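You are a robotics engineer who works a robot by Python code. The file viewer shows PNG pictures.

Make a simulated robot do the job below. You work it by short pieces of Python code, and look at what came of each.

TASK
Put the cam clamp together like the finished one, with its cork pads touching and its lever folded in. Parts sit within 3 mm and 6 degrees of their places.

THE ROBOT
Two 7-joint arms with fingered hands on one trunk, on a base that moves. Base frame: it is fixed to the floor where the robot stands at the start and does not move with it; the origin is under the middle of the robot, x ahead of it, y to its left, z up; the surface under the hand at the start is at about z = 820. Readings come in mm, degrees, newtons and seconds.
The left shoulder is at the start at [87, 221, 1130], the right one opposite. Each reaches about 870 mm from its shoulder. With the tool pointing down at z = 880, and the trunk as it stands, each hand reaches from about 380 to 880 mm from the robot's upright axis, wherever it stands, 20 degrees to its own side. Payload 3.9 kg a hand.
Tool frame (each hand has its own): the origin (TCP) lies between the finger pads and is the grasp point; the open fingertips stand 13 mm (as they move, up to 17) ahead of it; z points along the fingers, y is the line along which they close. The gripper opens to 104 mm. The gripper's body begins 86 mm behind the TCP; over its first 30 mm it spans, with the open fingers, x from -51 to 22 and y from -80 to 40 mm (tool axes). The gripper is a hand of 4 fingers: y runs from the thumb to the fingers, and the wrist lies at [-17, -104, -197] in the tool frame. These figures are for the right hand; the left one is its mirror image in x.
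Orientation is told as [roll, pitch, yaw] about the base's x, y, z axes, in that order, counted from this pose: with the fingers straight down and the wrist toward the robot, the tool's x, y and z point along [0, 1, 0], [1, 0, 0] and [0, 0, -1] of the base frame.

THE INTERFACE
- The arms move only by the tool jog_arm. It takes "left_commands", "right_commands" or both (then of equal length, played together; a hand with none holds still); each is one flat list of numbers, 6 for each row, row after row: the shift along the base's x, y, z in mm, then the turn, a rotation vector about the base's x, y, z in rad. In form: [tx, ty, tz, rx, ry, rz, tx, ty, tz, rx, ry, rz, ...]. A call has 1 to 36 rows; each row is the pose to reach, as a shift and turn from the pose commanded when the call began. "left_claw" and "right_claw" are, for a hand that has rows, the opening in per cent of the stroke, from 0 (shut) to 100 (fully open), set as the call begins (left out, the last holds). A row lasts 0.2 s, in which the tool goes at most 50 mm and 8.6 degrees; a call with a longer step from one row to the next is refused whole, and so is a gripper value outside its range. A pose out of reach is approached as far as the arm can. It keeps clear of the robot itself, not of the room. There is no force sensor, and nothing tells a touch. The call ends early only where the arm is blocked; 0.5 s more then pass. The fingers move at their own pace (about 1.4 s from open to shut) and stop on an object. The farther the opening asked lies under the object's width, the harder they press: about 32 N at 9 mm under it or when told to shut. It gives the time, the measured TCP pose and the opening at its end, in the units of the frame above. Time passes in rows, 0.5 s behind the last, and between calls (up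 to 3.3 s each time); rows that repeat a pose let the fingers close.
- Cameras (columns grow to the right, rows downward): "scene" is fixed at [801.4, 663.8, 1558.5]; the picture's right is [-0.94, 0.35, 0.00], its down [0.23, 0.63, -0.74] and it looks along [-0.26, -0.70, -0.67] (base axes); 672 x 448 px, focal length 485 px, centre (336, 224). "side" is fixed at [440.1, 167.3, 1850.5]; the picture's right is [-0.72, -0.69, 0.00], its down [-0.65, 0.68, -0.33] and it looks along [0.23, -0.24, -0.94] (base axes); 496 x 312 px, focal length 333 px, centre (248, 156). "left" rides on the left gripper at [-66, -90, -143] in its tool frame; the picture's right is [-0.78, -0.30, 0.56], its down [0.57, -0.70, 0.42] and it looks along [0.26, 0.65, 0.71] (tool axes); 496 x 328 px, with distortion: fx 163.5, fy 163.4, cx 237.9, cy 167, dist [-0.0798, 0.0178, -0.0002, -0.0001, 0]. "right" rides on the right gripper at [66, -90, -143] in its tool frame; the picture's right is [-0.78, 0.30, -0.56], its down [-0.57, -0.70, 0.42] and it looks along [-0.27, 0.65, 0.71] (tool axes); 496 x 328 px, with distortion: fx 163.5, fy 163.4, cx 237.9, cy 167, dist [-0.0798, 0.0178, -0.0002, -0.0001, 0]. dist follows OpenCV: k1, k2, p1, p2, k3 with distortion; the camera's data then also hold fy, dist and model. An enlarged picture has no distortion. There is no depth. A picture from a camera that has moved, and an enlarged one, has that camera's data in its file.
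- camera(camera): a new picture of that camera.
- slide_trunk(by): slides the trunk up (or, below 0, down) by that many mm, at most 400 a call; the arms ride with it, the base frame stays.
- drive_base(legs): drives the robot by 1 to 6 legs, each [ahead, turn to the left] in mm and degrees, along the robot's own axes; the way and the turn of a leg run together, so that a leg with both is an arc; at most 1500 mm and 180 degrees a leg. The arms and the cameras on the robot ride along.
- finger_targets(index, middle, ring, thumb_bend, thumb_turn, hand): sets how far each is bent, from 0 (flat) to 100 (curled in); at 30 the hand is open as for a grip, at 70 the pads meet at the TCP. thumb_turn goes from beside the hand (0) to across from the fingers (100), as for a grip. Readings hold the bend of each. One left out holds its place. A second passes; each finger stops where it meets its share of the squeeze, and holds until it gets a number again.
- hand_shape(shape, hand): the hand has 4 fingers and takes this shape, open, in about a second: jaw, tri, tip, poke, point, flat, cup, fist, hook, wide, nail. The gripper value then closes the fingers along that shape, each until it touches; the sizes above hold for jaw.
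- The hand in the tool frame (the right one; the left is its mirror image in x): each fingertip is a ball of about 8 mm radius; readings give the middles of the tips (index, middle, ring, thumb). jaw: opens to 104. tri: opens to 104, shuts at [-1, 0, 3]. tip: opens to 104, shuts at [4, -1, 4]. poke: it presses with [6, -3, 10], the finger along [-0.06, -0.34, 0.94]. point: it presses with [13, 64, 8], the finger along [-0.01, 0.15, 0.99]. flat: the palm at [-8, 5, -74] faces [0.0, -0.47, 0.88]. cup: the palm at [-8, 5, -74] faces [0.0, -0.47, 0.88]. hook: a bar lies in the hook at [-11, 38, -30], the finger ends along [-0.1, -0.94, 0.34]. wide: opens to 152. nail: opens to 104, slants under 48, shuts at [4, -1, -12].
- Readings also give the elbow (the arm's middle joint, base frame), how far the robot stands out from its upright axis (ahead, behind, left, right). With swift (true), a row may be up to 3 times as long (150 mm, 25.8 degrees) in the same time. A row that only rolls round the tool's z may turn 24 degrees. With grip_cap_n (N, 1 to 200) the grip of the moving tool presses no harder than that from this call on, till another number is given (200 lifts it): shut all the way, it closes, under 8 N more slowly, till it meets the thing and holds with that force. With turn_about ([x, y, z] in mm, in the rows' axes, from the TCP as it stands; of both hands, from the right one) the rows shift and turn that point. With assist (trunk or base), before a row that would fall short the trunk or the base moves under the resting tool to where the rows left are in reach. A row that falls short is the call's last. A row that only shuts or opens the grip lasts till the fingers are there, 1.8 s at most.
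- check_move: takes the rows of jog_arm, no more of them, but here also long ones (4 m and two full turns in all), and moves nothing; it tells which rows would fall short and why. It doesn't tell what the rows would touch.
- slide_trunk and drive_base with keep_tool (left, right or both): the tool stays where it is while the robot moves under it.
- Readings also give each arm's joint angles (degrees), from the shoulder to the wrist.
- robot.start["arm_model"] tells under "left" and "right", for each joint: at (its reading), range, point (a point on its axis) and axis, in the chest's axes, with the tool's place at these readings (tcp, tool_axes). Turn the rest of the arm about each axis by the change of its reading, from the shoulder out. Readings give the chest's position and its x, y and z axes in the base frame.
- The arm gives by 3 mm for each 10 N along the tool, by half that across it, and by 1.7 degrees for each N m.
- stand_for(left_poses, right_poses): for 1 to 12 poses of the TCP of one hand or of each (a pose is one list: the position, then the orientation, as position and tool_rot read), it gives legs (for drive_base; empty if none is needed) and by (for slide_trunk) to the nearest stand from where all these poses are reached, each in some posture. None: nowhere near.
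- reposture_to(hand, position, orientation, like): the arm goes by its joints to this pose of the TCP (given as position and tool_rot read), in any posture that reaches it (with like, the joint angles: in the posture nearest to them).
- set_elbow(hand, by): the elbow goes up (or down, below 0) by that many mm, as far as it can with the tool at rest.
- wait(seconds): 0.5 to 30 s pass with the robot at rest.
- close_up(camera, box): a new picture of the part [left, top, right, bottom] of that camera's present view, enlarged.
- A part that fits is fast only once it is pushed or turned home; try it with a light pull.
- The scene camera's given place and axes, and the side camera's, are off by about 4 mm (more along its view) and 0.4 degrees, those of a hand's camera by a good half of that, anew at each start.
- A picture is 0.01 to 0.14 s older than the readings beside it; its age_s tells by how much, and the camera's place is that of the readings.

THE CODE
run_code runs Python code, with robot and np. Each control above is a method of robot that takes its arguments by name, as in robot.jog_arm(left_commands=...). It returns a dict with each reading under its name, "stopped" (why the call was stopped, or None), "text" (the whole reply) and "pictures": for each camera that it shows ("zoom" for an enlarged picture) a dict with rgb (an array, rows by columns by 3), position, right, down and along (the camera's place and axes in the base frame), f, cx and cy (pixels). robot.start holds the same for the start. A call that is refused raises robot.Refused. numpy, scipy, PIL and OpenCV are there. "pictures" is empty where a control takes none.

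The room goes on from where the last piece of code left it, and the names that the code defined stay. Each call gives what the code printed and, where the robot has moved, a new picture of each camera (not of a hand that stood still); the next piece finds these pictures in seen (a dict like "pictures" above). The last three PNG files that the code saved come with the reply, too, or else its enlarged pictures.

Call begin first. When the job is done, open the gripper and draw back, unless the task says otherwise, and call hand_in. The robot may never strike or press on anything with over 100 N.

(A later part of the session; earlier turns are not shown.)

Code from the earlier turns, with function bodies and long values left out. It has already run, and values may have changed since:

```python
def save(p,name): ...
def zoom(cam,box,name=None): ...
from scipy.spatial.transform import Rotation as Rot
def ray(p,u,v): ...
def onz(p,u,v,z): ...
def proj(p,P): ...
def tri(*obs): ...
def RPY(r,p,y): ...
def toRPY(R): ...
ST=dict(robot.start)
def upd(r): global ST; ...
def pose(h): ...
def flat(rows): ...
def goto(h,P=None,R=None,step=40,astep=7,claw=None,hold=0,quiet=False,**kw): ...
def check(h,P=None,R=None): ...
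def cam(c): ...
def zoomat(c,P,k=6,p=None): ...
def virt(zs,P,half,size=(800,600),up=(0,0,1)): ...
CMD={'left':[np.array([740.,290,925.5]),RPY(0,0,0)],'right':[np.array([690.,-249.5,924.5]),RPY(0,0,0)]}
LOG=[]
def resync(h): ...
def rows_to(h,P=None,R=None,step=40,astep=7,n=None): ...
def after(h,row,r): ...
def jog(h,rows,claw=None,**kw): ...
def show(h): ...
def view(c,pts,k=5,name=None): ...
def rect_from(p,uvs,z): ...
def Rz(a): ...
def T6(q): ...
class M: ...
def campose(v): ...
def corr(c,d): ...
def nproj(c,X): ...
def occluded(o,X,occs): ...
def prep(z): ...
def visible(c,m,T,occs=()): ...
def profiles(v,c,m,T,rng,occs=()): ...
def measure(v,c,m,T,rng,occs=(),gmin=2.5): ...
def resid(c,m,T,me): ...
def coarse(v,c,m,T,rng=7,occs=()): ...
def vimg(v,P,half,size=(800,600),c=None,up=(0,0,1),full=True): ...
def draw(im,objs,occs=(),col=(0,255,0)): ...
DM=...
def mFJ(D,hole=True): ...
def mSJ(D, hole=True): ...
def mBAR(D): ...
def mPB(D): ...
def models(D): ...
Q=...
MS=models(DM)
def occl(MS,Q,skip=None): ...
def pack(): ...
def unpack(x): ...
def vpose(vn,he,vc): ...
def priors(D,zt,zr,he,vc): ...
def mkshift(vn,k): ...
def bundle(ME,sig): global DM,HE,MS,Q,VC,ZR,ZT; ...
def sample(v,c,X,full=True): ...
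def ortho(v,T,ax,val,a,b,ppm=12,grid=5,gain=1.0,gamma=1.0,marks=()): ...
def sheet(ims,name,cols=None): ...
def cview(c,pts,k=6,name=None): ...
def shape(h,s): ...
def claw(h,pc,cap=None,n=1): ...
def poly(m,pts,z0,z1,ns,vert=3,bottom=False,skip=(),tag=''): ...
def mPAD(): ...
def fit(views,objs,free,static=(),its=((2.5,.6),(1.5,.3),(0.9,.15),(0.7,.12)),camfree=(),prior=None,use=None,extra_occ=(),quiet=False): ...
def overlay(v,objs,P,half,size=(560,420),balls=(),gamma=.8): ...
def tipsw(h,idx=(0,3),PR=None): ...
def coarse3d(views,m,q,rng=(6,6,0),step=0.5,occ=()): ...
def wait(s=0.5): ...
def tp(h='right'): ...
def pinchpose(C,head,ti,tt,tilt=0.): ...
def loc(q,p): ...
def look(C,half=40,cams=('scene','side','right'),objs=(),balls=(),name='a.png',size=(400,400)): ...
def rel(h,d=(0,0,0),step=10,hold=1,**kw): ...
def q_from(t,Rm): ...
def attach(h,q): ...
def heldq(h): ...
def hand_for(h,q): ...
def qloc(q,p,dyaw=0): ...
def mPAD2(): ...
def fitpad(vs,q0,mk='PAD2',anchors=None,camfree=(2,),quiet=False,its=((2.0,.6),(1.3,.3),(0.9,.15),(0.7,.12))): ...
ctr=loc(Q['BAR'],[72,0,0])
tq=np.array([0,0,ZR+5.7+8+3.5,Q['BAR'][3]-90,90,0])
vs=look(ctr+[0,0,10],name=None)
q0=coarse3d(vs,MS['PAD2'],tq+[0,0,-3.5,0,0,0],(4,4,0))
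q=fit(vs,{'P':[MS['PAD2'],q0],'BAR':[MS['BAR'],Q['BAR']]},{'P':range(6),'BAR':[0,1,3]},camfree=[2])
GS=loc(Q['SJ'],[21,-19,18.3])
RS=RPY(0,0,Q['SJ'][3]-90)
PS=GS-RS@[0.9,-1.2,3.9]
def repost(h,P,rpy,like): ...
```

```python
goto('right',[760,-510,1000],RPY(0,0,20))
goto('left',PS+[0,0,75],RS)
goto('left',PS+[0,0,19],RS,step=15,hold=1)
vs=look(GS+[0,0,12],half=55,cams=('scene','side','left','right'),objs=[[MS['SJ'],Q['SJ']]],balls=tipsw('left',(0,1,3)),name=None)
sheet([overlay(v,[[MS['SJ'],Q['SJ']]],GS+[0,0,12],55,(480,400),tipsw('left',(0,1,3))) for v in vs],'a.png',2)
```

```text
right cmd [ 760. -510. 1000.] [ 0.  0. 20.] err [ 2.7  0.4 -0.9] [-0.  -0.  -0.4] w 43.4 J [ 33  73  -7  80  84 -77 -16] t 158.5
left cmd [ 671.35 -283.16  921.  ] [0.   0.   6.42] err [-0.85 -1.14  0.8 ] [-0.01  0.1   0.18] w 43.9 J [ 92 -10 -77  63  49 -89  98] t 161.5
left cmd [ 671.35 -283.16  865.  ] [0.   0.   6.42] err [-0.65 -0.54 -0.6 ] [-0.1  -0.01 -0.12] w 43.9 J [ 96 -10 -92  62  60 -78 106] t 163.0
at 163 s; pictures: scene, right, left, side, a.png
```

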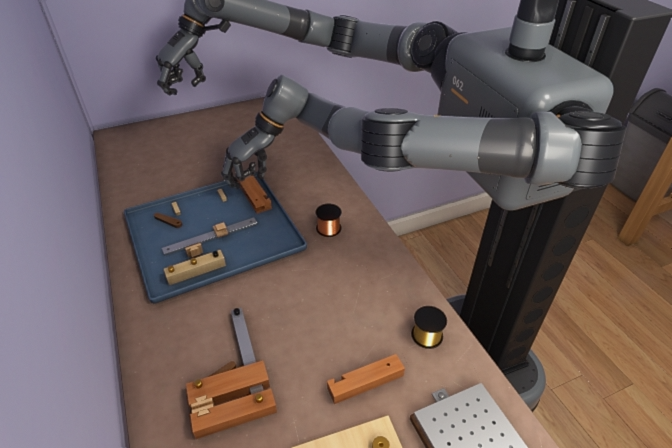

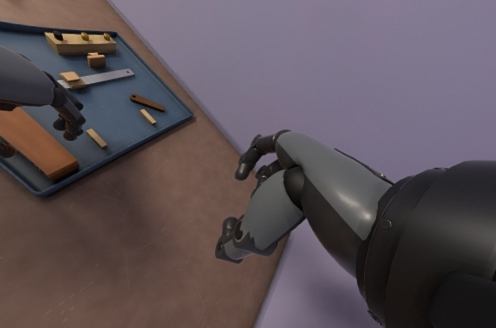

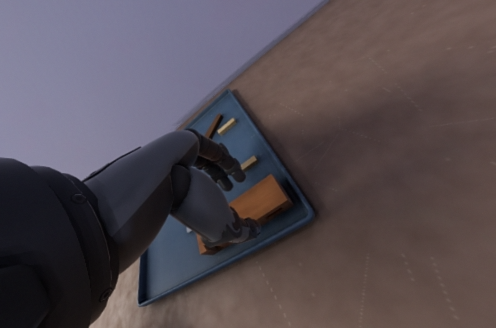

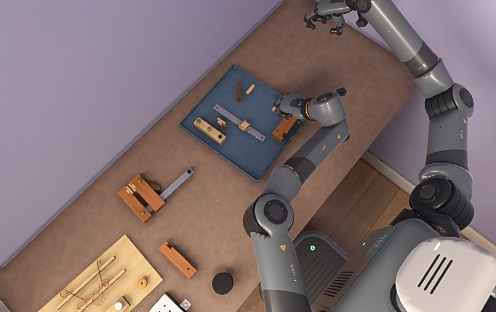

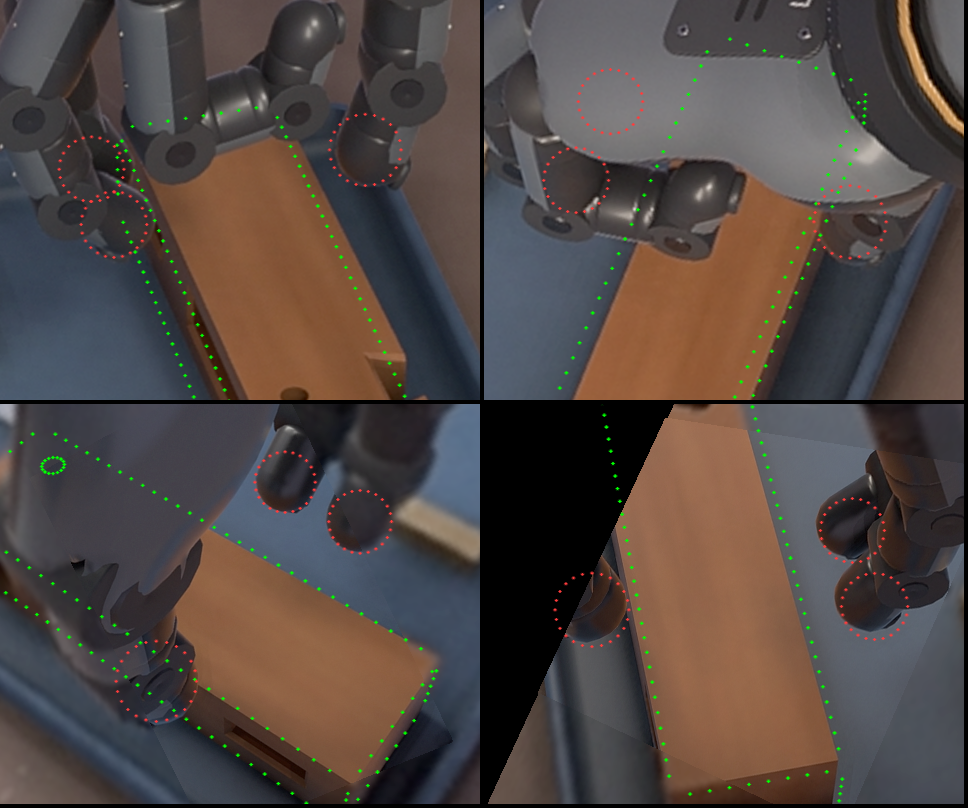

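```python
vs=[cview(c,[[660,-290,835],[660,-225,835]]) for c in ('scene','side','right')]
q0=coarse3d(vs,MS['SJ'],Q['SJ'],(6,6,0));print(q0)
q=fit(vs,{'SJ':[MS['SJ'],q0]},{'SJ':[0,1,2,3]},camfree=[2]);Q['SJ']=q['SJ']
sheet([overlay(v,[[MS['SJ'],Q['SJ']]],[665,-265,835],75,(400,400)) for v in vs],'a.png')
```

```text
[ 650.52 -303.9   823.8    96.42    0.      0.  ]
scene:SJ 102/145 | side:SJ 82/145 | right:SJ 68/90 | 
  SJ [ 651.27 -305.93  824.21   97.67    0.      0.  ] sd [0.05 0.08 0.09 0.04]
  cam right [ 1.15  1.38 -1.12 -0.04  0.   -0.05]
at 163 s; pictures: a.png
```

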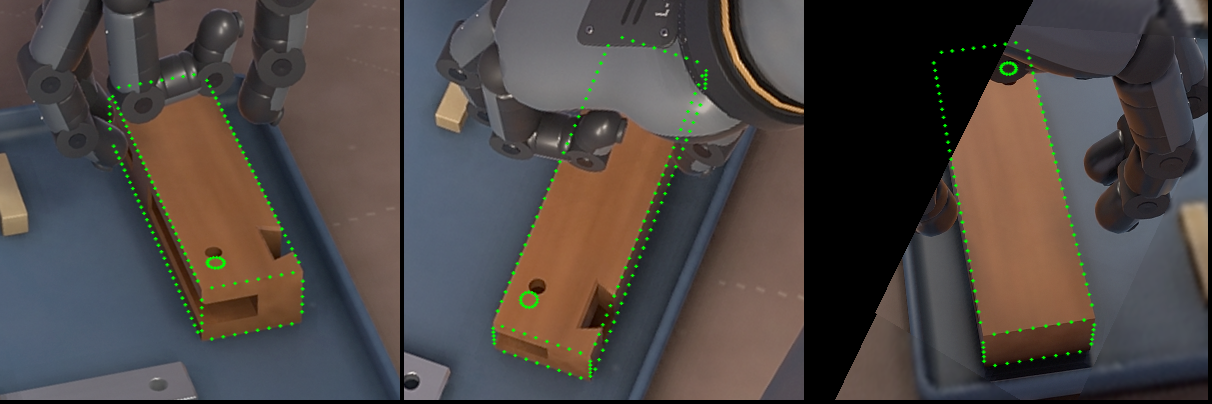

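```python
DM.update(hx=86.0,hy=29.0,BT=6.0,H=24.0,Ws=38.,L=127.,x0=22.,Wf=30.,hf=13.,BW=20.,BL=208.,b1=11.,b2=11.);MS.update(models(DM))
Q['SJ'][2]=823.8;Q['BAR'][2]=823.6
GS=loc(Q['SJ'],[21,-19,18.3]);RS=RPY(0,0,Q['SJ'][3]-90);PS=GS-RS@[0.9,-1.2,3.9]
goto('left',PS+[1.5,0,19],RS,hold=0)
goto('left',PS+[1.5,0,0],RS,step=5,hold=1)
claw('left',0,cap=10);wait(1.0);print(ST['left_grip_width'],ST['left_fingertips'])
rel('left',[0,0,4],step=2);wait(1.0);print(ST['left_grip_width'],ST['left_fingertips'])
vs=[cview(c,[[660,-290,835],[660,-225,835]]) for c in ('scene','side','right')]
q0=coarse3d(vs,MS['SJ'],Q['SJ']+[0,0,3,0,0,0],(3,3,3));print(q0)
q=fit(vs,{'SJ':[MS['SJ'],q0]},{'SJ':range(6)},camfree=[2])
sheet([overlay(v,[[MS['SJ'],q['SJ']]],[665,-265,835],75,(400,400)) for v in vs],'a.png')
```

```text
left cmd [ 670.1  -283.31  865.  ] [0.   0.   7.67] err [ 0.2  -0.09 -0.9 ] [-0.11  0.09 -0.07] w 43.9 J [ 96 -10 -92  62  60 -79 106] t 163.4
left cmd [ 670.1  -283.31  846.  ] [0.   0.   7.67] err [-0.3  -0.89 -0.4 ] [-0.11  0.09 -0.07] w 43.9 J [ 92 -12 -90  59  55 -80 106] t 165.0
left tri claw 0 w 33.7 bend [56.0, 57.0, 98.0, 57.0, 100.0] tips [[-9.1, 25.4, 4.2], [11.3, 24.8, 3.7], [30.0, -7.2, -58.7], [-0.1, -24.1, 3.3]]
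33.6 [[-9.1, 25.4, 4.2], [11.3, 24.8, 3.7], [29.6, -4.7, -64.2], [-0.1, -24.1, 3.3]]
left cmd [ 670.1  -283.31  850.  ] [0.   0.   7.67] err [-0.5  -1.79 -0.9 ] [-0.11  0.09 -0.07] w 33.6 J [ 92 -12 -90  59  55 -80 105] t 168.0
33.6 [[-9.1, 25.4, 4.2], [11.3, 24.8, 3.7], [29.6, -4.7, -64.2], [-0.1, -24.1, 3.3]]
[ 652.77 -305.43  825.8    97.67    0.      0.  ]
scene:SJ 84/145 | side:SJ 76/145 | right:SJ 37/96 | 
  SJ [ 654.29 -305.52  827.88   99.08    1.      0.77] sd [0.08 0.1  0.15 0.05 0.14 0.09]
  cam right [ 0.74  0.14  0.69 -0.04  0.07 -0.02]
at 169 s; pictures: scene, left, side, a.png
```

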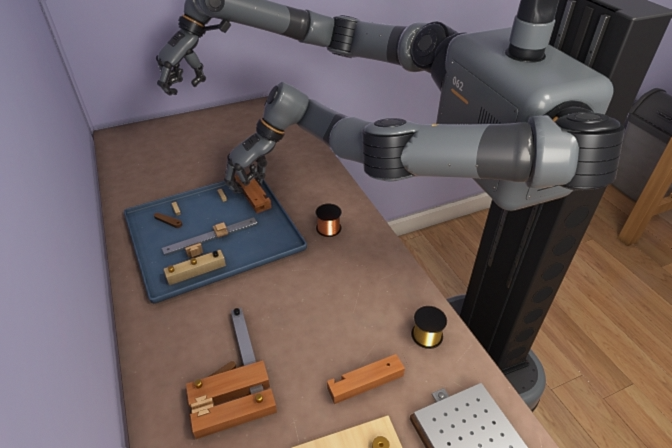

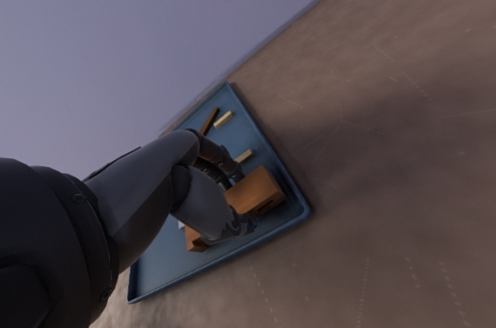

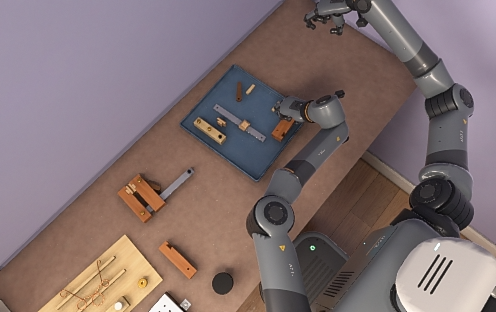

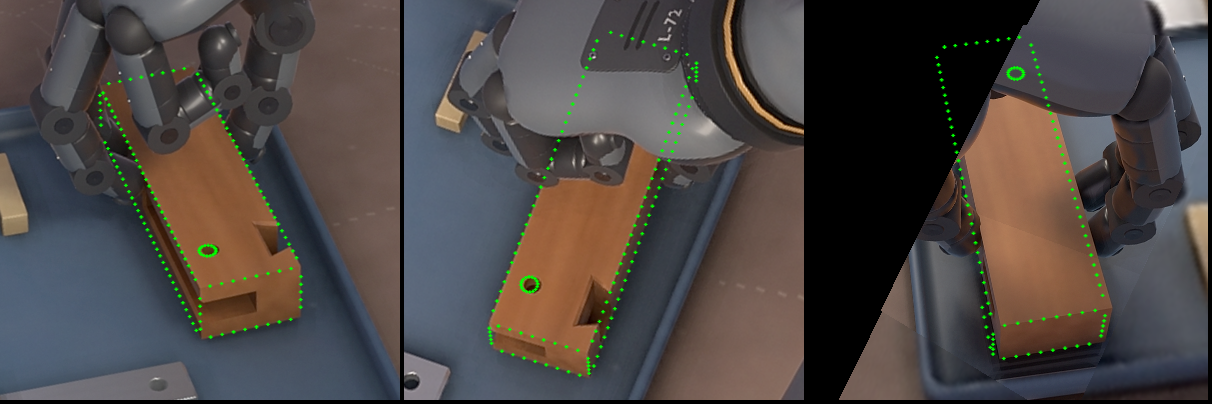

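```python
qs=fit(vs[:2],{'SJ':[MS['SJ'],q['SJ']]},{'SJ':range(6)})['SJ'];attach('left',qs)
rel('left',[0,0,30],step=8,hold=0)
tq=qloc(Q['FJ'],[0,-88,0]);P,Rr=hand_for('left',tq);print(tq,P,toRPY(Rr))
goto('left',[665,-10,885],RPY(0,0,-40),step=25,astep=5);print(ST['left_grip_width'])
check('left',P+[0,0,8],Rr)
goto('left',P+[0,0,30],Rr,step=20,astep=5)
goto('left',P+[0,0,5],Rr,step=8,hold=1)
JC=[loc(tq,[10,-19,12]),loc(tq,[80,-19,12])]
vs=[cview(c,JC) for c in ('scene','side','left')]
sheet([overlay(v,[[MS['SJ'],heldq('left')]],loc(tq,[40,-19,12]),80,(400,400)) for v in vs],'a.png')
```

```text
scene:SJ 89/145 | side:SJ 77/145 | 
  SJ [ 654.31 -305.52  827.92   99.1     1.04    0.78] sd [0.09 0.1  0.15 0.06 0.16 0.09]
left cmd [ 670.1  -283.31  880.  ] [0.   0.   7.67] err [-0.1   0.41 -1.  ] [-0.11  0.09 -0.07] w 32.8 J [ 99  -9 -91  63  62 -80 106] t 170.2
[570.56 191.4  819.83   2.53   0.     0.  ] [590.5  173.56 842.52] [  0.8   -1.02 -88.91]
left cmd [665. -10. 885.] [  0.   0. -40.] err [ 0.5  1.1 -0.1] [-0.33 -0.24 -0.3 ] w 32.9 J [  92   59 -102  124   49  -40   67] t 172.9
32.9
every row is in reach
left fingertips at the last pose, as now bent (base frame): [[582.0, 148.0, 847.0], [602.0, 150.0, 847.0], [619.0, 179.0, 915.0], [589.0, 198.0, 847.0]]
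left cmd [590.5  173.56 872.52] [  0.8   -1.02 -88.91] err [-1.8  -0.56  0.58] [-0.29  0.2  -0.2 ] w 33.1 J [  93   90 -102  127  129  -41  -58] t 175.3
left cmd [590.5  173.56 847.52] [  0.8   -1.02 -88.91] err [ 0.   -0.96  1.08] [ 0.22 -0.19 -0.09] w 32.1 J [  93   88 -106  126  128  -37  -59] t 176.4
at 176 s; pictures: scene, left, side, a.png
```

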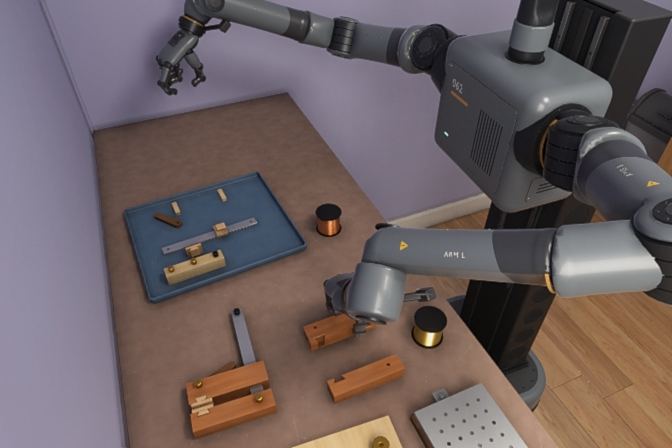

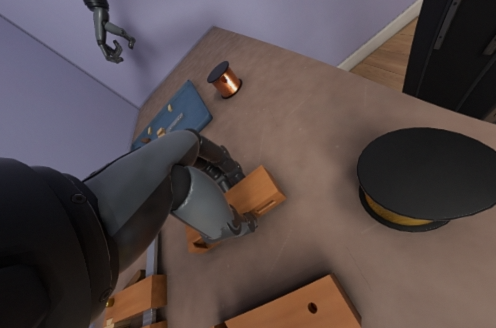

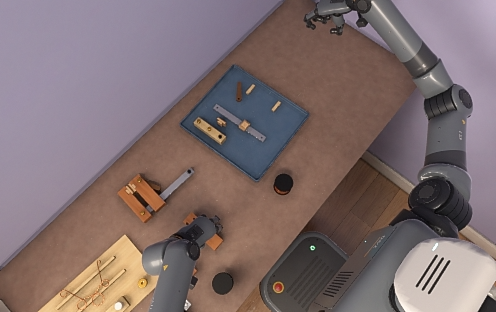

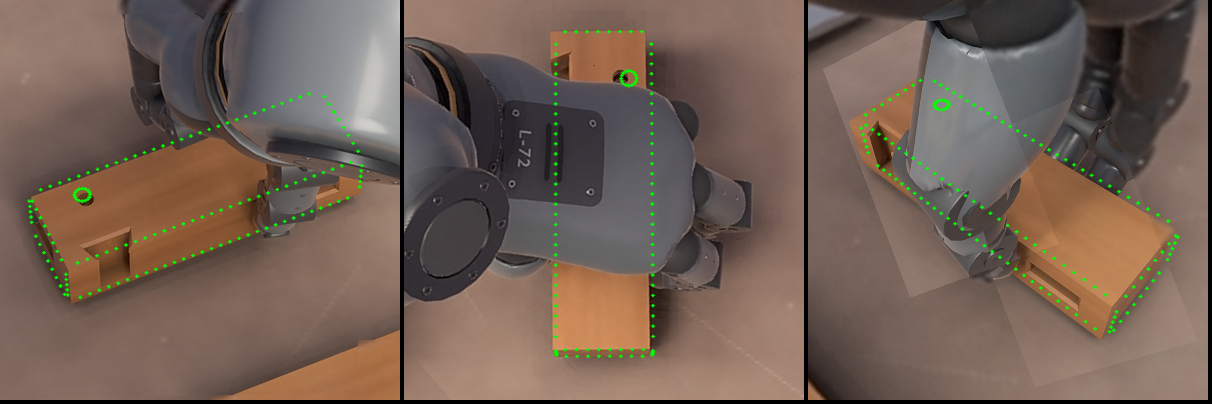

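```python
rel('left',[0,0,-5.2],step=2)
jog('left',[[0]*6],claw=52);wait(0.5)
rel('left',[0,0,70],step=15,hold=0)
goto('left',[560,370,940],RPY(0,0,-50))
FC=[loc(Q['FJ'],[10,0,12]),loc(Q['FJ'],[80,0,12])]
vs=[cview(c,JC+FC) for c in ('scene','side','left')]
q0=coarse3d(vs[:2],MS['SJ'],tq,(5,5,0));print(q0)
q=fit(vs,{'SJ':[MS['SJ'],q0],'FJ':[MS['FJ'],Q['FJ']]},{'SJ':[0,1,2,3],'FJ':[0,1,2,3]},camfree=[2]);Q.update(q)
sheet([overlay(v,[[MS['SJ'],Q['SJ']],[MS['FJ'],Q['FJ']]],loc(tq,[40,30,12]),95,(400,400)) for v in vs],'a.png')
```

```text
left cmd [590.5  173.56 842.32] [  0.8   -1.02 -88.91] err [0.7  0.84 0.08] [ 0.22 -0.19 -0.09] w 32.1 J [  92   87 -106  126  128  -37  -60] t 177.3
left cmd [590.5  173.56 912.32] [  0.8   -1.02 -88.91] err [ 0.2  -0.76  0.88] [ 0.22 -0.19 -0.09] w 53.9 J [  97   93 -100  129  131  -45  -55] t 180.7
left cmd [560. 370. 940.] [  0.   0. -50.] err [-0.9  1.3  0. ] [ 0.06 -0.08 -0.  ] w 54.3 J [  93  128 -101  131  125  -49  -42] t 182.3
[570.56 192.9  819.83   2.53   0.     0.  ]
scene:SJ 112/145 | scene:FJ 103/145 | side:SJ 84/100 | side:FJ 120/130 | left:SJ 120/145 | left:FJ 123/145 | 
  SJ [570.46 192.31 819.76   2.85   0.     0.  ] sd [0.04 0.05 0.08 0.04]
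  FJ [566.71 279.32 819.72   2.55   0.     0.  ] sd [0.04 0.04 0.07 0.04]
  cam left [ 0.2  -0.41 -1.58 -0.08  0.05 -0.1 ]
at 182 s; pictures: scene, left, side, a.png
```

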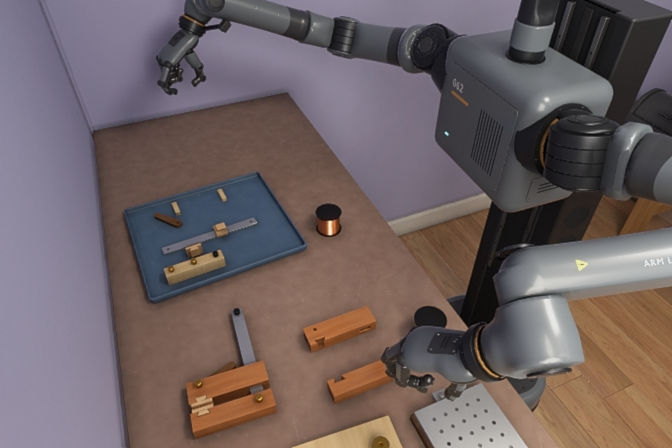

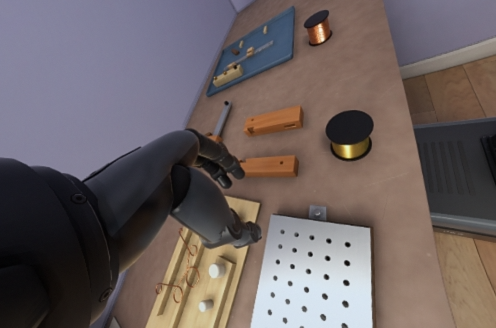

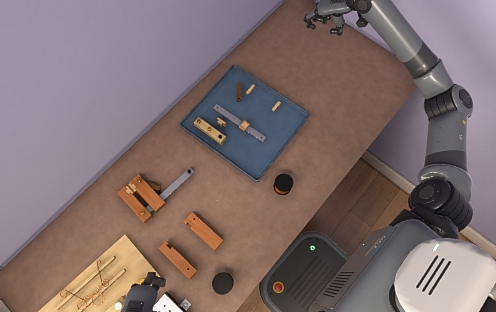

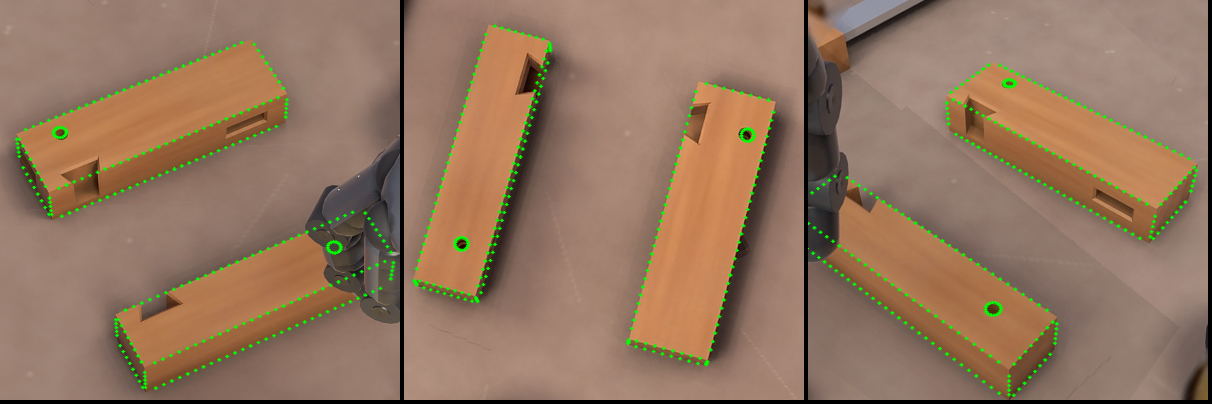

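```python
goto('right',[765,-200,930],RPY(0,0,50))
shape('right','tip');jog('right',[[0]*6],claw=38);wait(1.0);tp()
TI32,TT32=[9.0,21.0,4.0],[0.2,-23.3,2.9]
GB=loc(Q['PB_'],[0,-2.7,17.5]);print(GB)
P,Rr=pinchpose(GB,Q['PB_'][3]+180,TI32,TT32,tilt=-48);print(P,toRPY(Rr))
check('right',P+[0,0,40],Rr)
goto('right',P+[0,0,50],Rr)
goto('right',P+[0,0,16],Rr,step=10,hold=1)
vs=look(GB+[0,0,5],balls=tipsw('right'),objs=[[MS['PAD2'],Q['PB_']]],half=45)
```

```text
!! deviation right [4.3 2.2 2.3] [-0.31  0.26 -0.6 ]
clock: 184.5
left_position: [559.6, 370.8, 940.2]
left_tool_rot: [0.1, -0.1, -50.0]
left_grip_width: 54.3
left_shape: tri
left_bend: [49.0, 49.0, 95.0, 48.0, 100.0]
left_fingertips: [[-9.2, 35.2, 3.4], [10.9, 35.0, 3.8], [30.2, -6.7, -54.0], [-0.5, -36.3, 3.6]]
left_joint angles: [93.3, 127.7, -100.8, 131.2, 124.7, -48.9, -42.3]
left_elbow: [167.6, 486.8, 1218.1]
right_position: [769.3, -197.8, 93
right cmd [ 765. -200.  930.] [ 0.  0. 50.] err [4.3 2.2 2.3] [-0.31  0.26 -0.6 ] w 43.4 J [ 41  54 -25 103  75 -75  -9] t 184.5
!! deviation right [4.5 2.3 2.3] [-0.24  0.33 -0.6 ]
clock: 187.3
left_position: [560.6, 373.2, 939.2]
left_tool_rot: [0.1, -0.1, -50.0]
left_grip_width: 54.3
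left_shape: tri
left_bend: [49.0, 49.0, 95.0, 48.0, 100.0]
left_fingertips: [[-9.2, 35.2, 3.4], [10.9, 35.0, 3.8], [30.2, -6.7, -54.0], [-0.5, -36.3, 3.6]]
left_joint angles: [93.3, 127.7, -100.8, 131.2, 124.7, -48.9, -42.3]
left_elbow: [165.7, 485.6, 1222.0]
right_position: [769.5, -197.7, 93
188.3 39.7 [ 8.7 27.2  4.5] [ -0.4 -29.2   2.5] 41.6 [55.0, 93.0, 95.0, 55.0, 100.0]
[ 758.78 -160.49  834.96]
[ 759.4  -160.67  840.79] [-47.33  -9.25  89.76]
every row is in reach
right fingertips at the last pose, as now bent (base frame): [[757.0, -132.0, 876.0], [734.0, -170.0, 919.0], [741.0, -176.0, 938.0], [762.0, -188.0, 874.0]]
right cmd [ 759.4  -160.67  890.79] [-47.33  -9.25  89.76] err [0.2  0.87 0.51] [ 0.25 -0.17 -0.29] w 39.7 J [ 17  57 -24 119  69 -37 -63] t 190.5
right cmd [ 759.4  -160.67  856.79] [-47.33  -9.25  89.76] err [2.3  1.47 0.41] [ 0.05  0.13 -0.34] w 39.7 J [ 16  55 -27 116  69 -34 -66] t 191.7
at 192 s; pictures: scene, right, side, a.png
```

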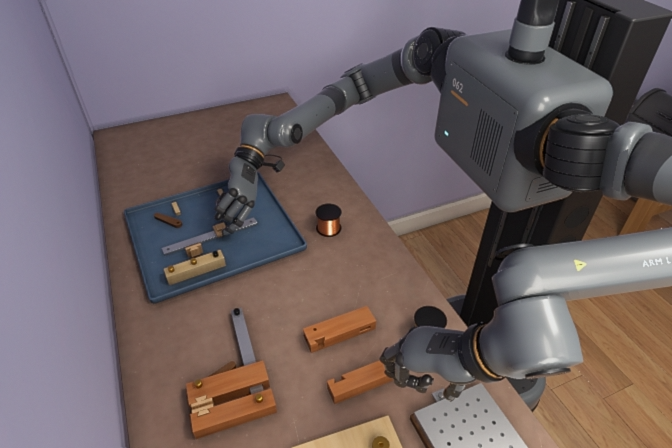

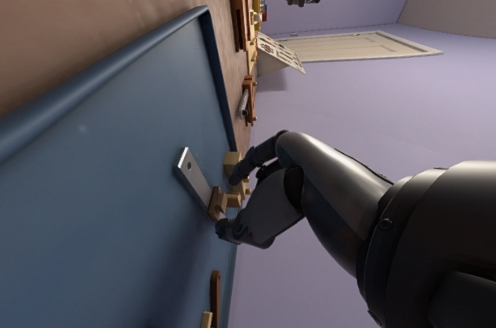

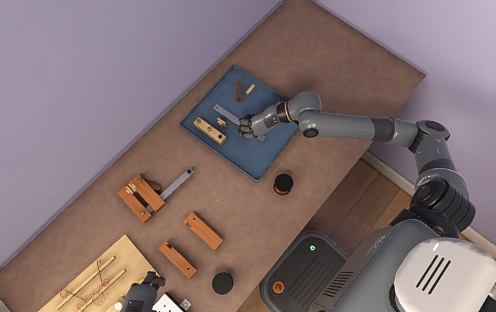

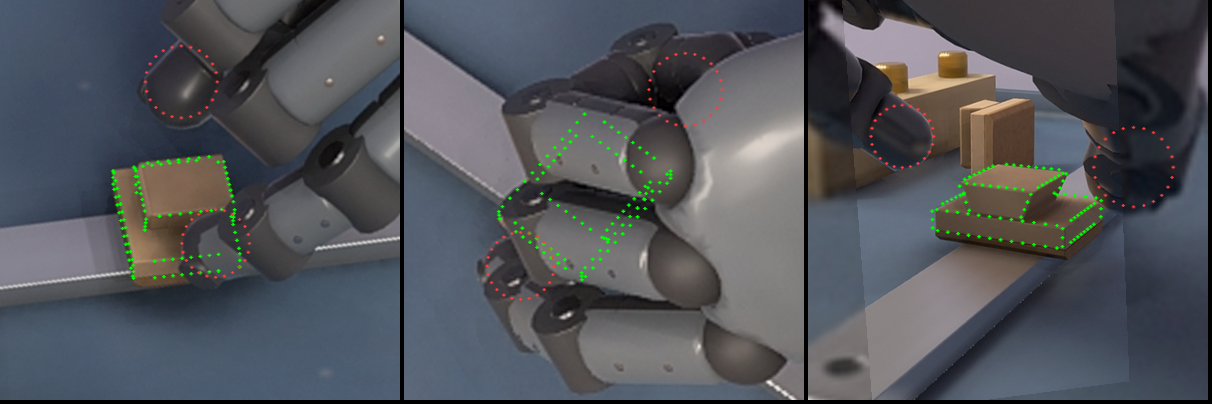

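```python
def after(h,row,r):
    p,Rm=CMD[h]
    CMD[h]=[p+np.array(row[:3]),Rot.from_rotvec(row[3:]).as_matrix()@Rm]
    P,Rr=pose(h)
    e=P-CMD[h][0];ea=np.degrees(Rot.from_matrix(Rr@CMD[h][1].T).as_rotvec())
    LOG.append((h,CMD[h][0].copy(),CMD[h][1].copy(),P,Rr))
    odd=[l for l in r['text'].split('\n') if not l.startswith(('clock','left_','right_','trunk travel','robot x','stands out','chest','left joints allow','right joints allow'))]
    if odd: print('TEXT:',odd)
    if r.get('stopped') or np.linalg.norm(e)>6 or np.linalg.norm(ea)>2: print('!! deviation',h,e,ea)
goto('right',P+[0,0,0.5],Rr,step=5,hold=1)
vs=[cview('scene',[GB]),cview('side',[GB]),cview('right',[GB+[0,18,0],GB+[0,-18,0]])]
fit(vs[2:],{'P':[MS['PAD2'],Q['PB_']],'BAR':[MS['BAR'],Q['BAR']]},{},camfree=[0])
Tp=T6([*GB,Q['PB_'][3]+90])
mk=[(s*24.,GB[2]*0) for s in(-1,1)]
sheet([overlay(vs[0],[[MS['PAD2'],Q['PB_']]],GB,38,(500,400),tipsw('right'),gamma=.6),overlay(vs[2],[[MS['PAD2'],Q['PB_']]],GB,38,(700,400),tipsw('right'),gamma=.5)],'a.png')
```

```text
right cmd [ 759.4  -160.67  841.29] [-47.33  -9.25  89.76] err [-0.3   0.77 -1.39] [ 0.05  0.13 -0.34] w 39.7 J [ 16  55 -28 115  68 -33 -68] t 192.7
right:P 65/103 | right:BAR 80/139 | 
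  cam right [ 1.05  0.7  -1.33  0.05  0.01 -0.07]
at 193 s; pictures: scene, right, side, a.png
```

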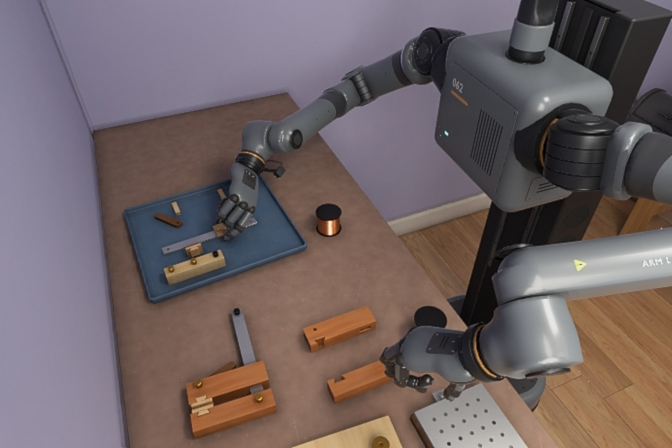

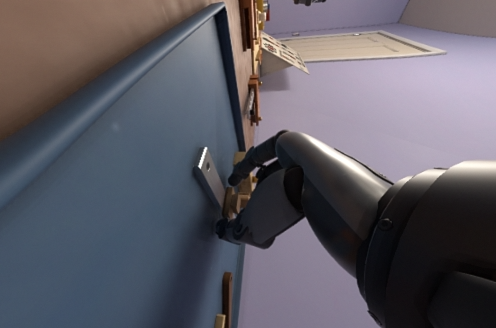

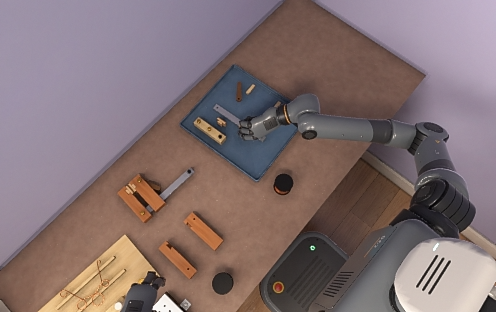

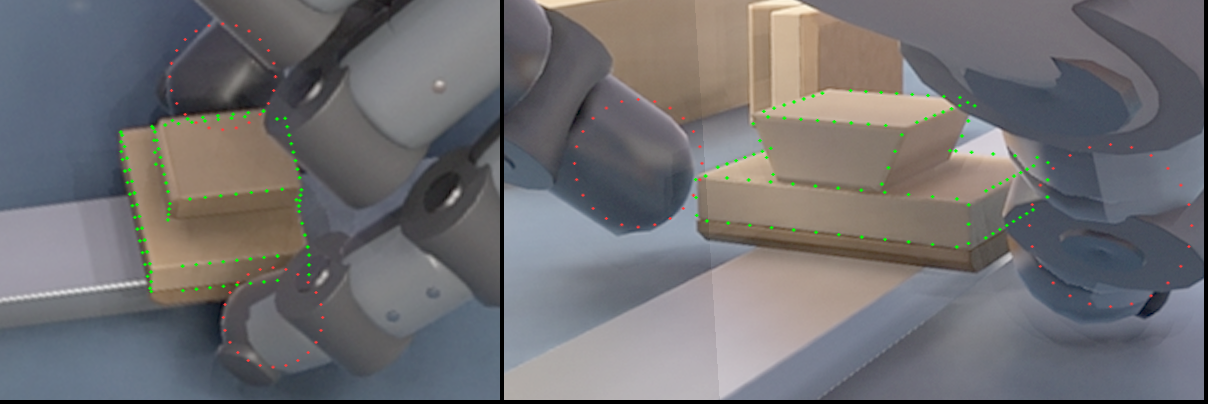

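```python
rel('right',[0,-0.6,-0.9])
claw('right',0,cap=4);wait(1.0);tp()
def padlook(q0,name='a.png',anch=None,cams=('scene','side','right'),half=35,search=(2,2,2),mk='PAD2'):
    C=loc(q0,[0,0,12]);vs=[cview(c,[C]) for c in cams]
    cf=[i for i,c in enumerate(cams) if c in CMD]
    fx=[v for v in vs if v['cam'] not in CMD]
    if search and fx: q0=coarse3d(fx,MS[mk],q0,search)
    q=fitpad(vs,q0,mk,anchors=anch,camfree=cf)
    sheet([overlay(v,[[MS[mk],q]]+list((anch or {}).values()),C,half,(400,400),gamma=.6) for v in vs],name);return q,vs
qa,vs=padlook(Q['PB_'],'a.png',{'BAR':[MS['BAR'],Q['BAR']]})
rel('right',[0,0,5],step=2.5);wait(1.5);tp()
qb,vs=padlook(qa+[0,0,5,0,0,0],'b.png',{'BAR':[MS['BAR'],Q['BAR']]})
```

```text
right cmd [ 759.4  -161.27  840.39] [-47.33  -9.25  89.76] err [1.   1.27 1.81] [ 0.15 -0.07 -0.37] w 39.3 J [ 15  55 -28 115  69 -32 -68] t 193.2
right tip claw 0 w 26.6 bend [60.0, 96.0, 98.0, 59.0, 100.0] tips [[8.5, 19.3, 4.7], [-10.9, -3.2, -51.7], [-30.0, -7.0, -58.1], [-0.2, -23.0, 2.9]]
195.5 26.6 [ 8.5 19.3  4.7] [ -0.2 -23.    2.9] 27.6 [60.0, 98.0, 100.0, 59.0, 100.0]
scene:P 54/105 | scene:BAR 89/146 | side:P 37/107 | side:BAR 102/155 | right:P 57/103 | right:BAR 40/68 | 
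  P [ 776.43 -158.21  837.94  -82.96   90.17   -3.27] sd [0.04 0.11 0.12 0.37 0.32 0.45]
  cam right [ 0.54  0.79 -0.55 -0.08 -0.05 -0.01]
right cmd [ 759.4  -161.27  845.39] [-47.33  -9.25  89.76] err [ 0.7   1.17 -0.39] [ 0.15  0.03 -0.36] w 26.6 J [ 16  55 -28 116  69 -33 -68] t 196.2
197.7 26.5 [ 8.5 19.3  4.7] [ -1.  -23.3   2.9] 28.1 [60.0, 98.0, 100.0, 59.0, 100.0]
scene:P 57/105 | scene:BAR 93/153 | side:P 38/107 | side:BAR 109/155 | right:P 61/104 | right:BAR 50/71 | 
  P [ 776.87 -158.06  843.42  -81.66   89.67   -3.95] sd [0.04 0.11 0.1  0.35 0.27 0.44]
  cam right [ 0.95  0.31 -0.93 -0.01  0.04 -0.01]
at 198 s; pictures: scene, right, side, a.png, b.png
```

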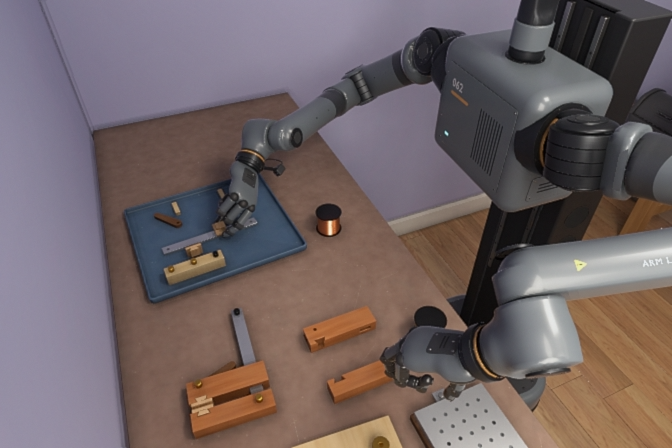

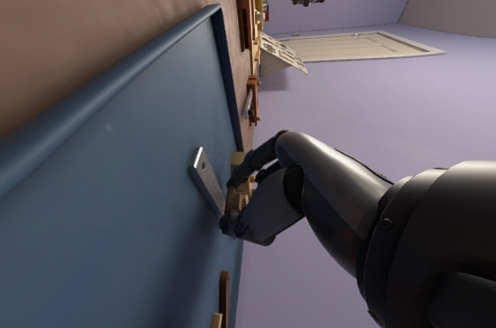

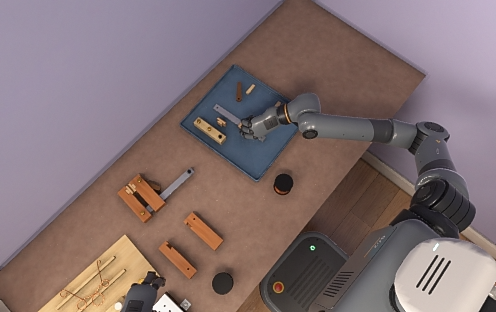

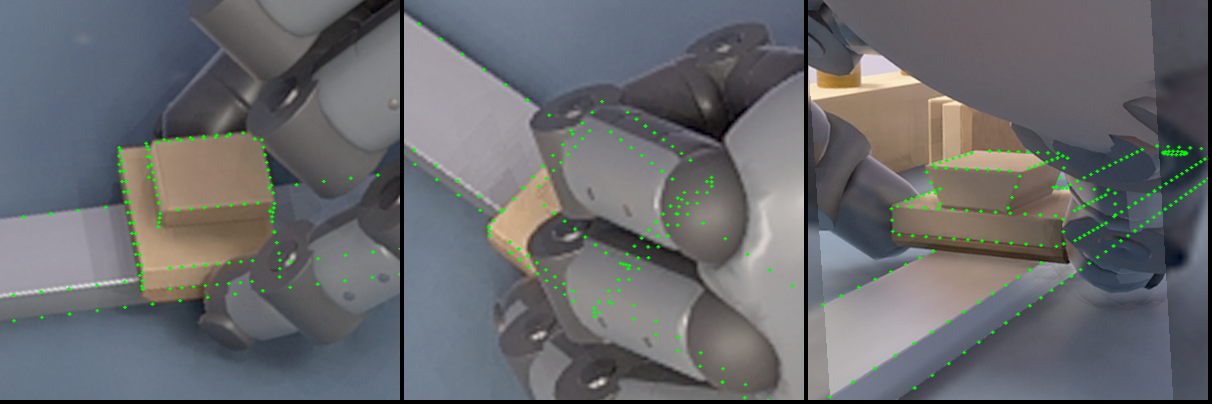

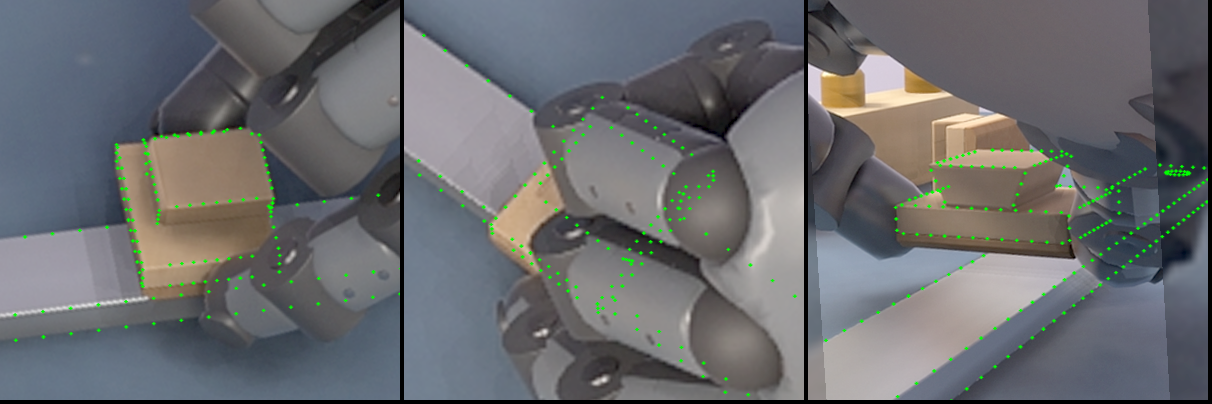

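```python
attach('right',qb)
def heldgo(h,q,step=20,astep=5,hold=0,**kw):
    P,Rr=hand_for(h,q);return goto(h,P,Rr,step=step,astep=astep,hold=hold,**kw)
rel('right',[0,0,30],step=8,hold=0)
tq=qloc(Q['SJ'],[86,0.3,30],180)
P,Rr=hand_for('right',tq);print(P,toRPY(Rr))
Pm,Rm=pinchpose([700,0,885],50,TI32,TT32,tilt=0)
goto('right',Pm,Rm,step=20,astep=5);tp()
check('right',P+[0,0,15],Rr)
```

```text
right cmd [ 759.4  -161.27  875.39] [-47.33  -9.25  89.76] err [1.5  0.37 0.51] [ 0.15  0.03 -0.36] w 26.5 J [ 17  57 -26 118  69 -35 -64] t 199.1
[654.92 194.98 867.47] [41.45  5.94 -9.  ]
right cmd [703.47  -3.24 888.45] [ 0.27 -1.37 38.76] err [ 1.43  0.34 -0.45] [-0.44  0.12 -0.27] w 26.5 J [ 34  24 -36 113  33 -84  19] t 202.3
202.3 26.5 [ 8.5 19.3  4.7] [ -1.  -23.3   2.9] 28.1 [60.0, 98.0, 100.0, 59.0, 100.0]
every row is in reach
right fingertips at the last pose, as now bent (base frame): [[677.0, 202.0, 883.0], [650.0, 152.0, 916.0], [643.0, 134.0, 909.0], [633.0, 200.0, 882.0]]
at 202 s; pictures: scene, right, side
```

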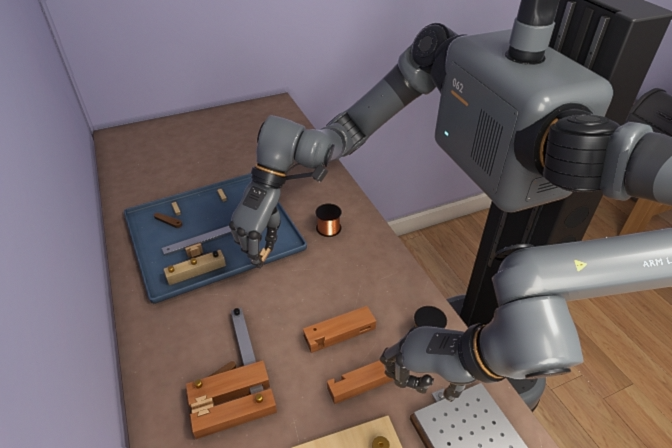

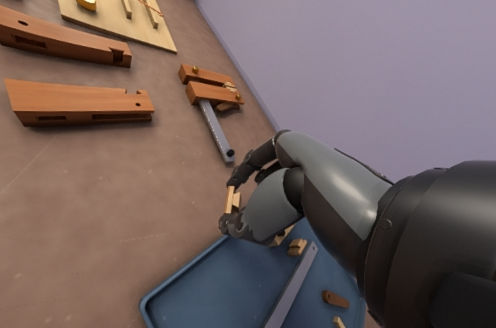

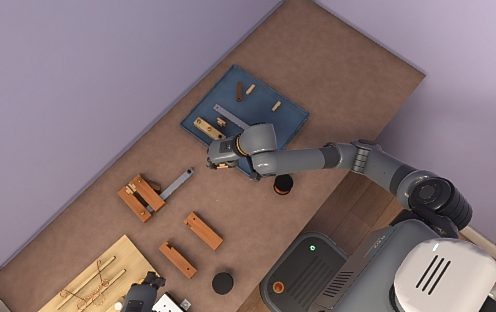

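```python
goto('right',P+[0,0,15],Rr,step=20,astep=5)
goto('right',P,Rr,step=8,hold=1);tp()
AN={'SJ':[MS['SJ'],Q['SJ']]}
def inframe(q,qf):
    t,Rm=T6(q);tf,Rf=T6(qf);return q_from(Rf.T@(t-tf),Rf.T@Rm)
qa,vs=padlook(heldq('right'),'a.png',AN,cams=('scene','side','right','left'),half=38)
print(inframe(qa,qloc(Q['SJ'],[86,0,0],180)))
```

```text
right cmd [654.92 194.98 882.47] [41.45  5.94 -9.  ] err [1.88 2.32 0.03] [-0.01  0.26 -0.29] w 26.5 J [ 38  11 -59 105   7 -73 105] t 205.3
right cmd [654.92 194.98 867.47] [41.45  5.94 -9.  ] err [ 2.28  0.02 -0.47] [-0.01  0.26 -0.19] w 26.5 J [ 38  13 -61 104   7 -70 107] t 206.3
206.3 26.5 [ 8.5 19.3  4.7] [ -1.  -23.3   2.9] 28.1 [60.0, 98.0, 100.0, 59.0, 100.0]
scene:P 58/77 | scene:SJ 91/132 | side:P 39/53 | side:SJ 57/96 | right:P 70/104 | right:SJ 5/37 | left:P 47/69 | left:SJ 66/88 | 
  P [ 656.25  198.36  848.85 -178.37   -0.1    -0.3 ] sd [0.11 0.14 0.1  0.21 0.32 0.26]
  cam right [-0.14  0.59 -0.14 -0.03  0.02 -0.01]
  cam left [ 0.04 -0.08 -2.13  0.03  0.06 -0.13]
[ 0.01 -1.78 29.09 -1.22 -0.1  -0.3 ]
at 206 s; pictures: scene, right, side, a.png
```

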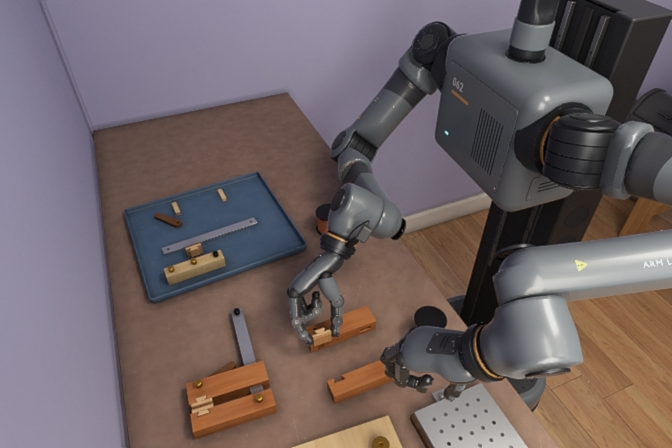

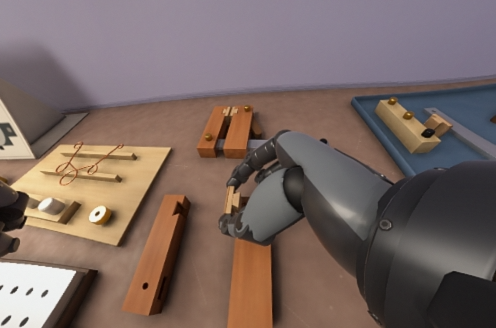

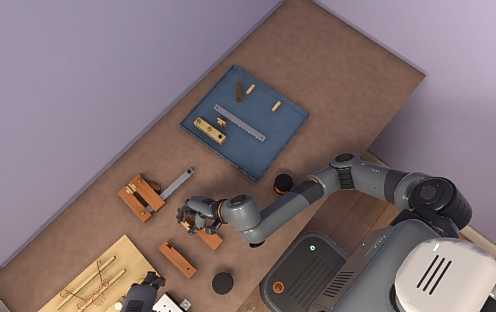

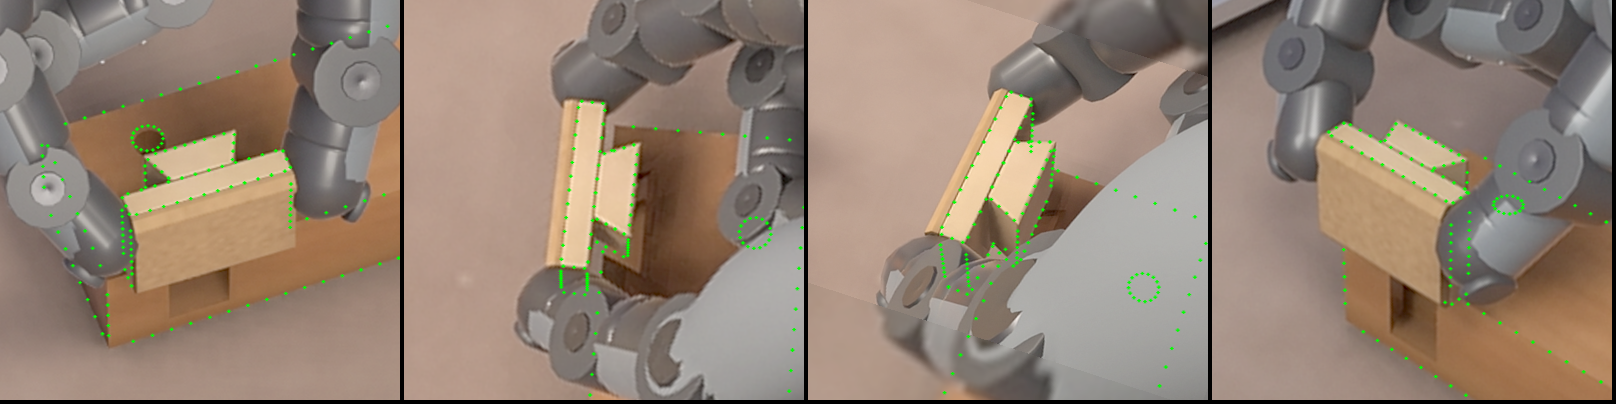

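```python
attach('right',qa)
SOCK=qloc(Q['SJ'],[86,0,0],180)
heldgo('right',qloc(SOCK,[0,-0.6,25]),step=2,hold=1)
qa,vs=padlook(heldq('right'),'a.png',AN,cams=('scene','side','right','left'),half=30,search=None)
print(inframe(qa,SOCK))
```

```text
right cmd [654.97 193.8  863.38] [41.41  5.62 -7.79] err [ 1.23  0.1  -0.98] [ 0.06  0.47 -0.51] w 26.5 J [ 38  13 -61 104   8 -69 106] t 207.3
scene:P 60/77 | scene:SJ 84/134 | side:P 37/53 | side:SJ 59/96 | right:P 68/104 | right:SJ 6/37 | left:P 48/69 | left:SJ 67/89 | 
  P [ 656.58  197.21  844.86 -177.33   -0.22   -0.11] sd [0.11 0.14 0.1  0.21 0.32 0.26]
  cam right [-0.47 -0.5  -0.25  0.03 -0.01 -0.02]
  cam left [ 0.29 -0.04 -1.97  0.03  0.05 -0.14]
[-0.26 -0.62 25.1  -0.18 -0.22 -0.11]
at 207 s; pictures: scene, right, side, a.png
```

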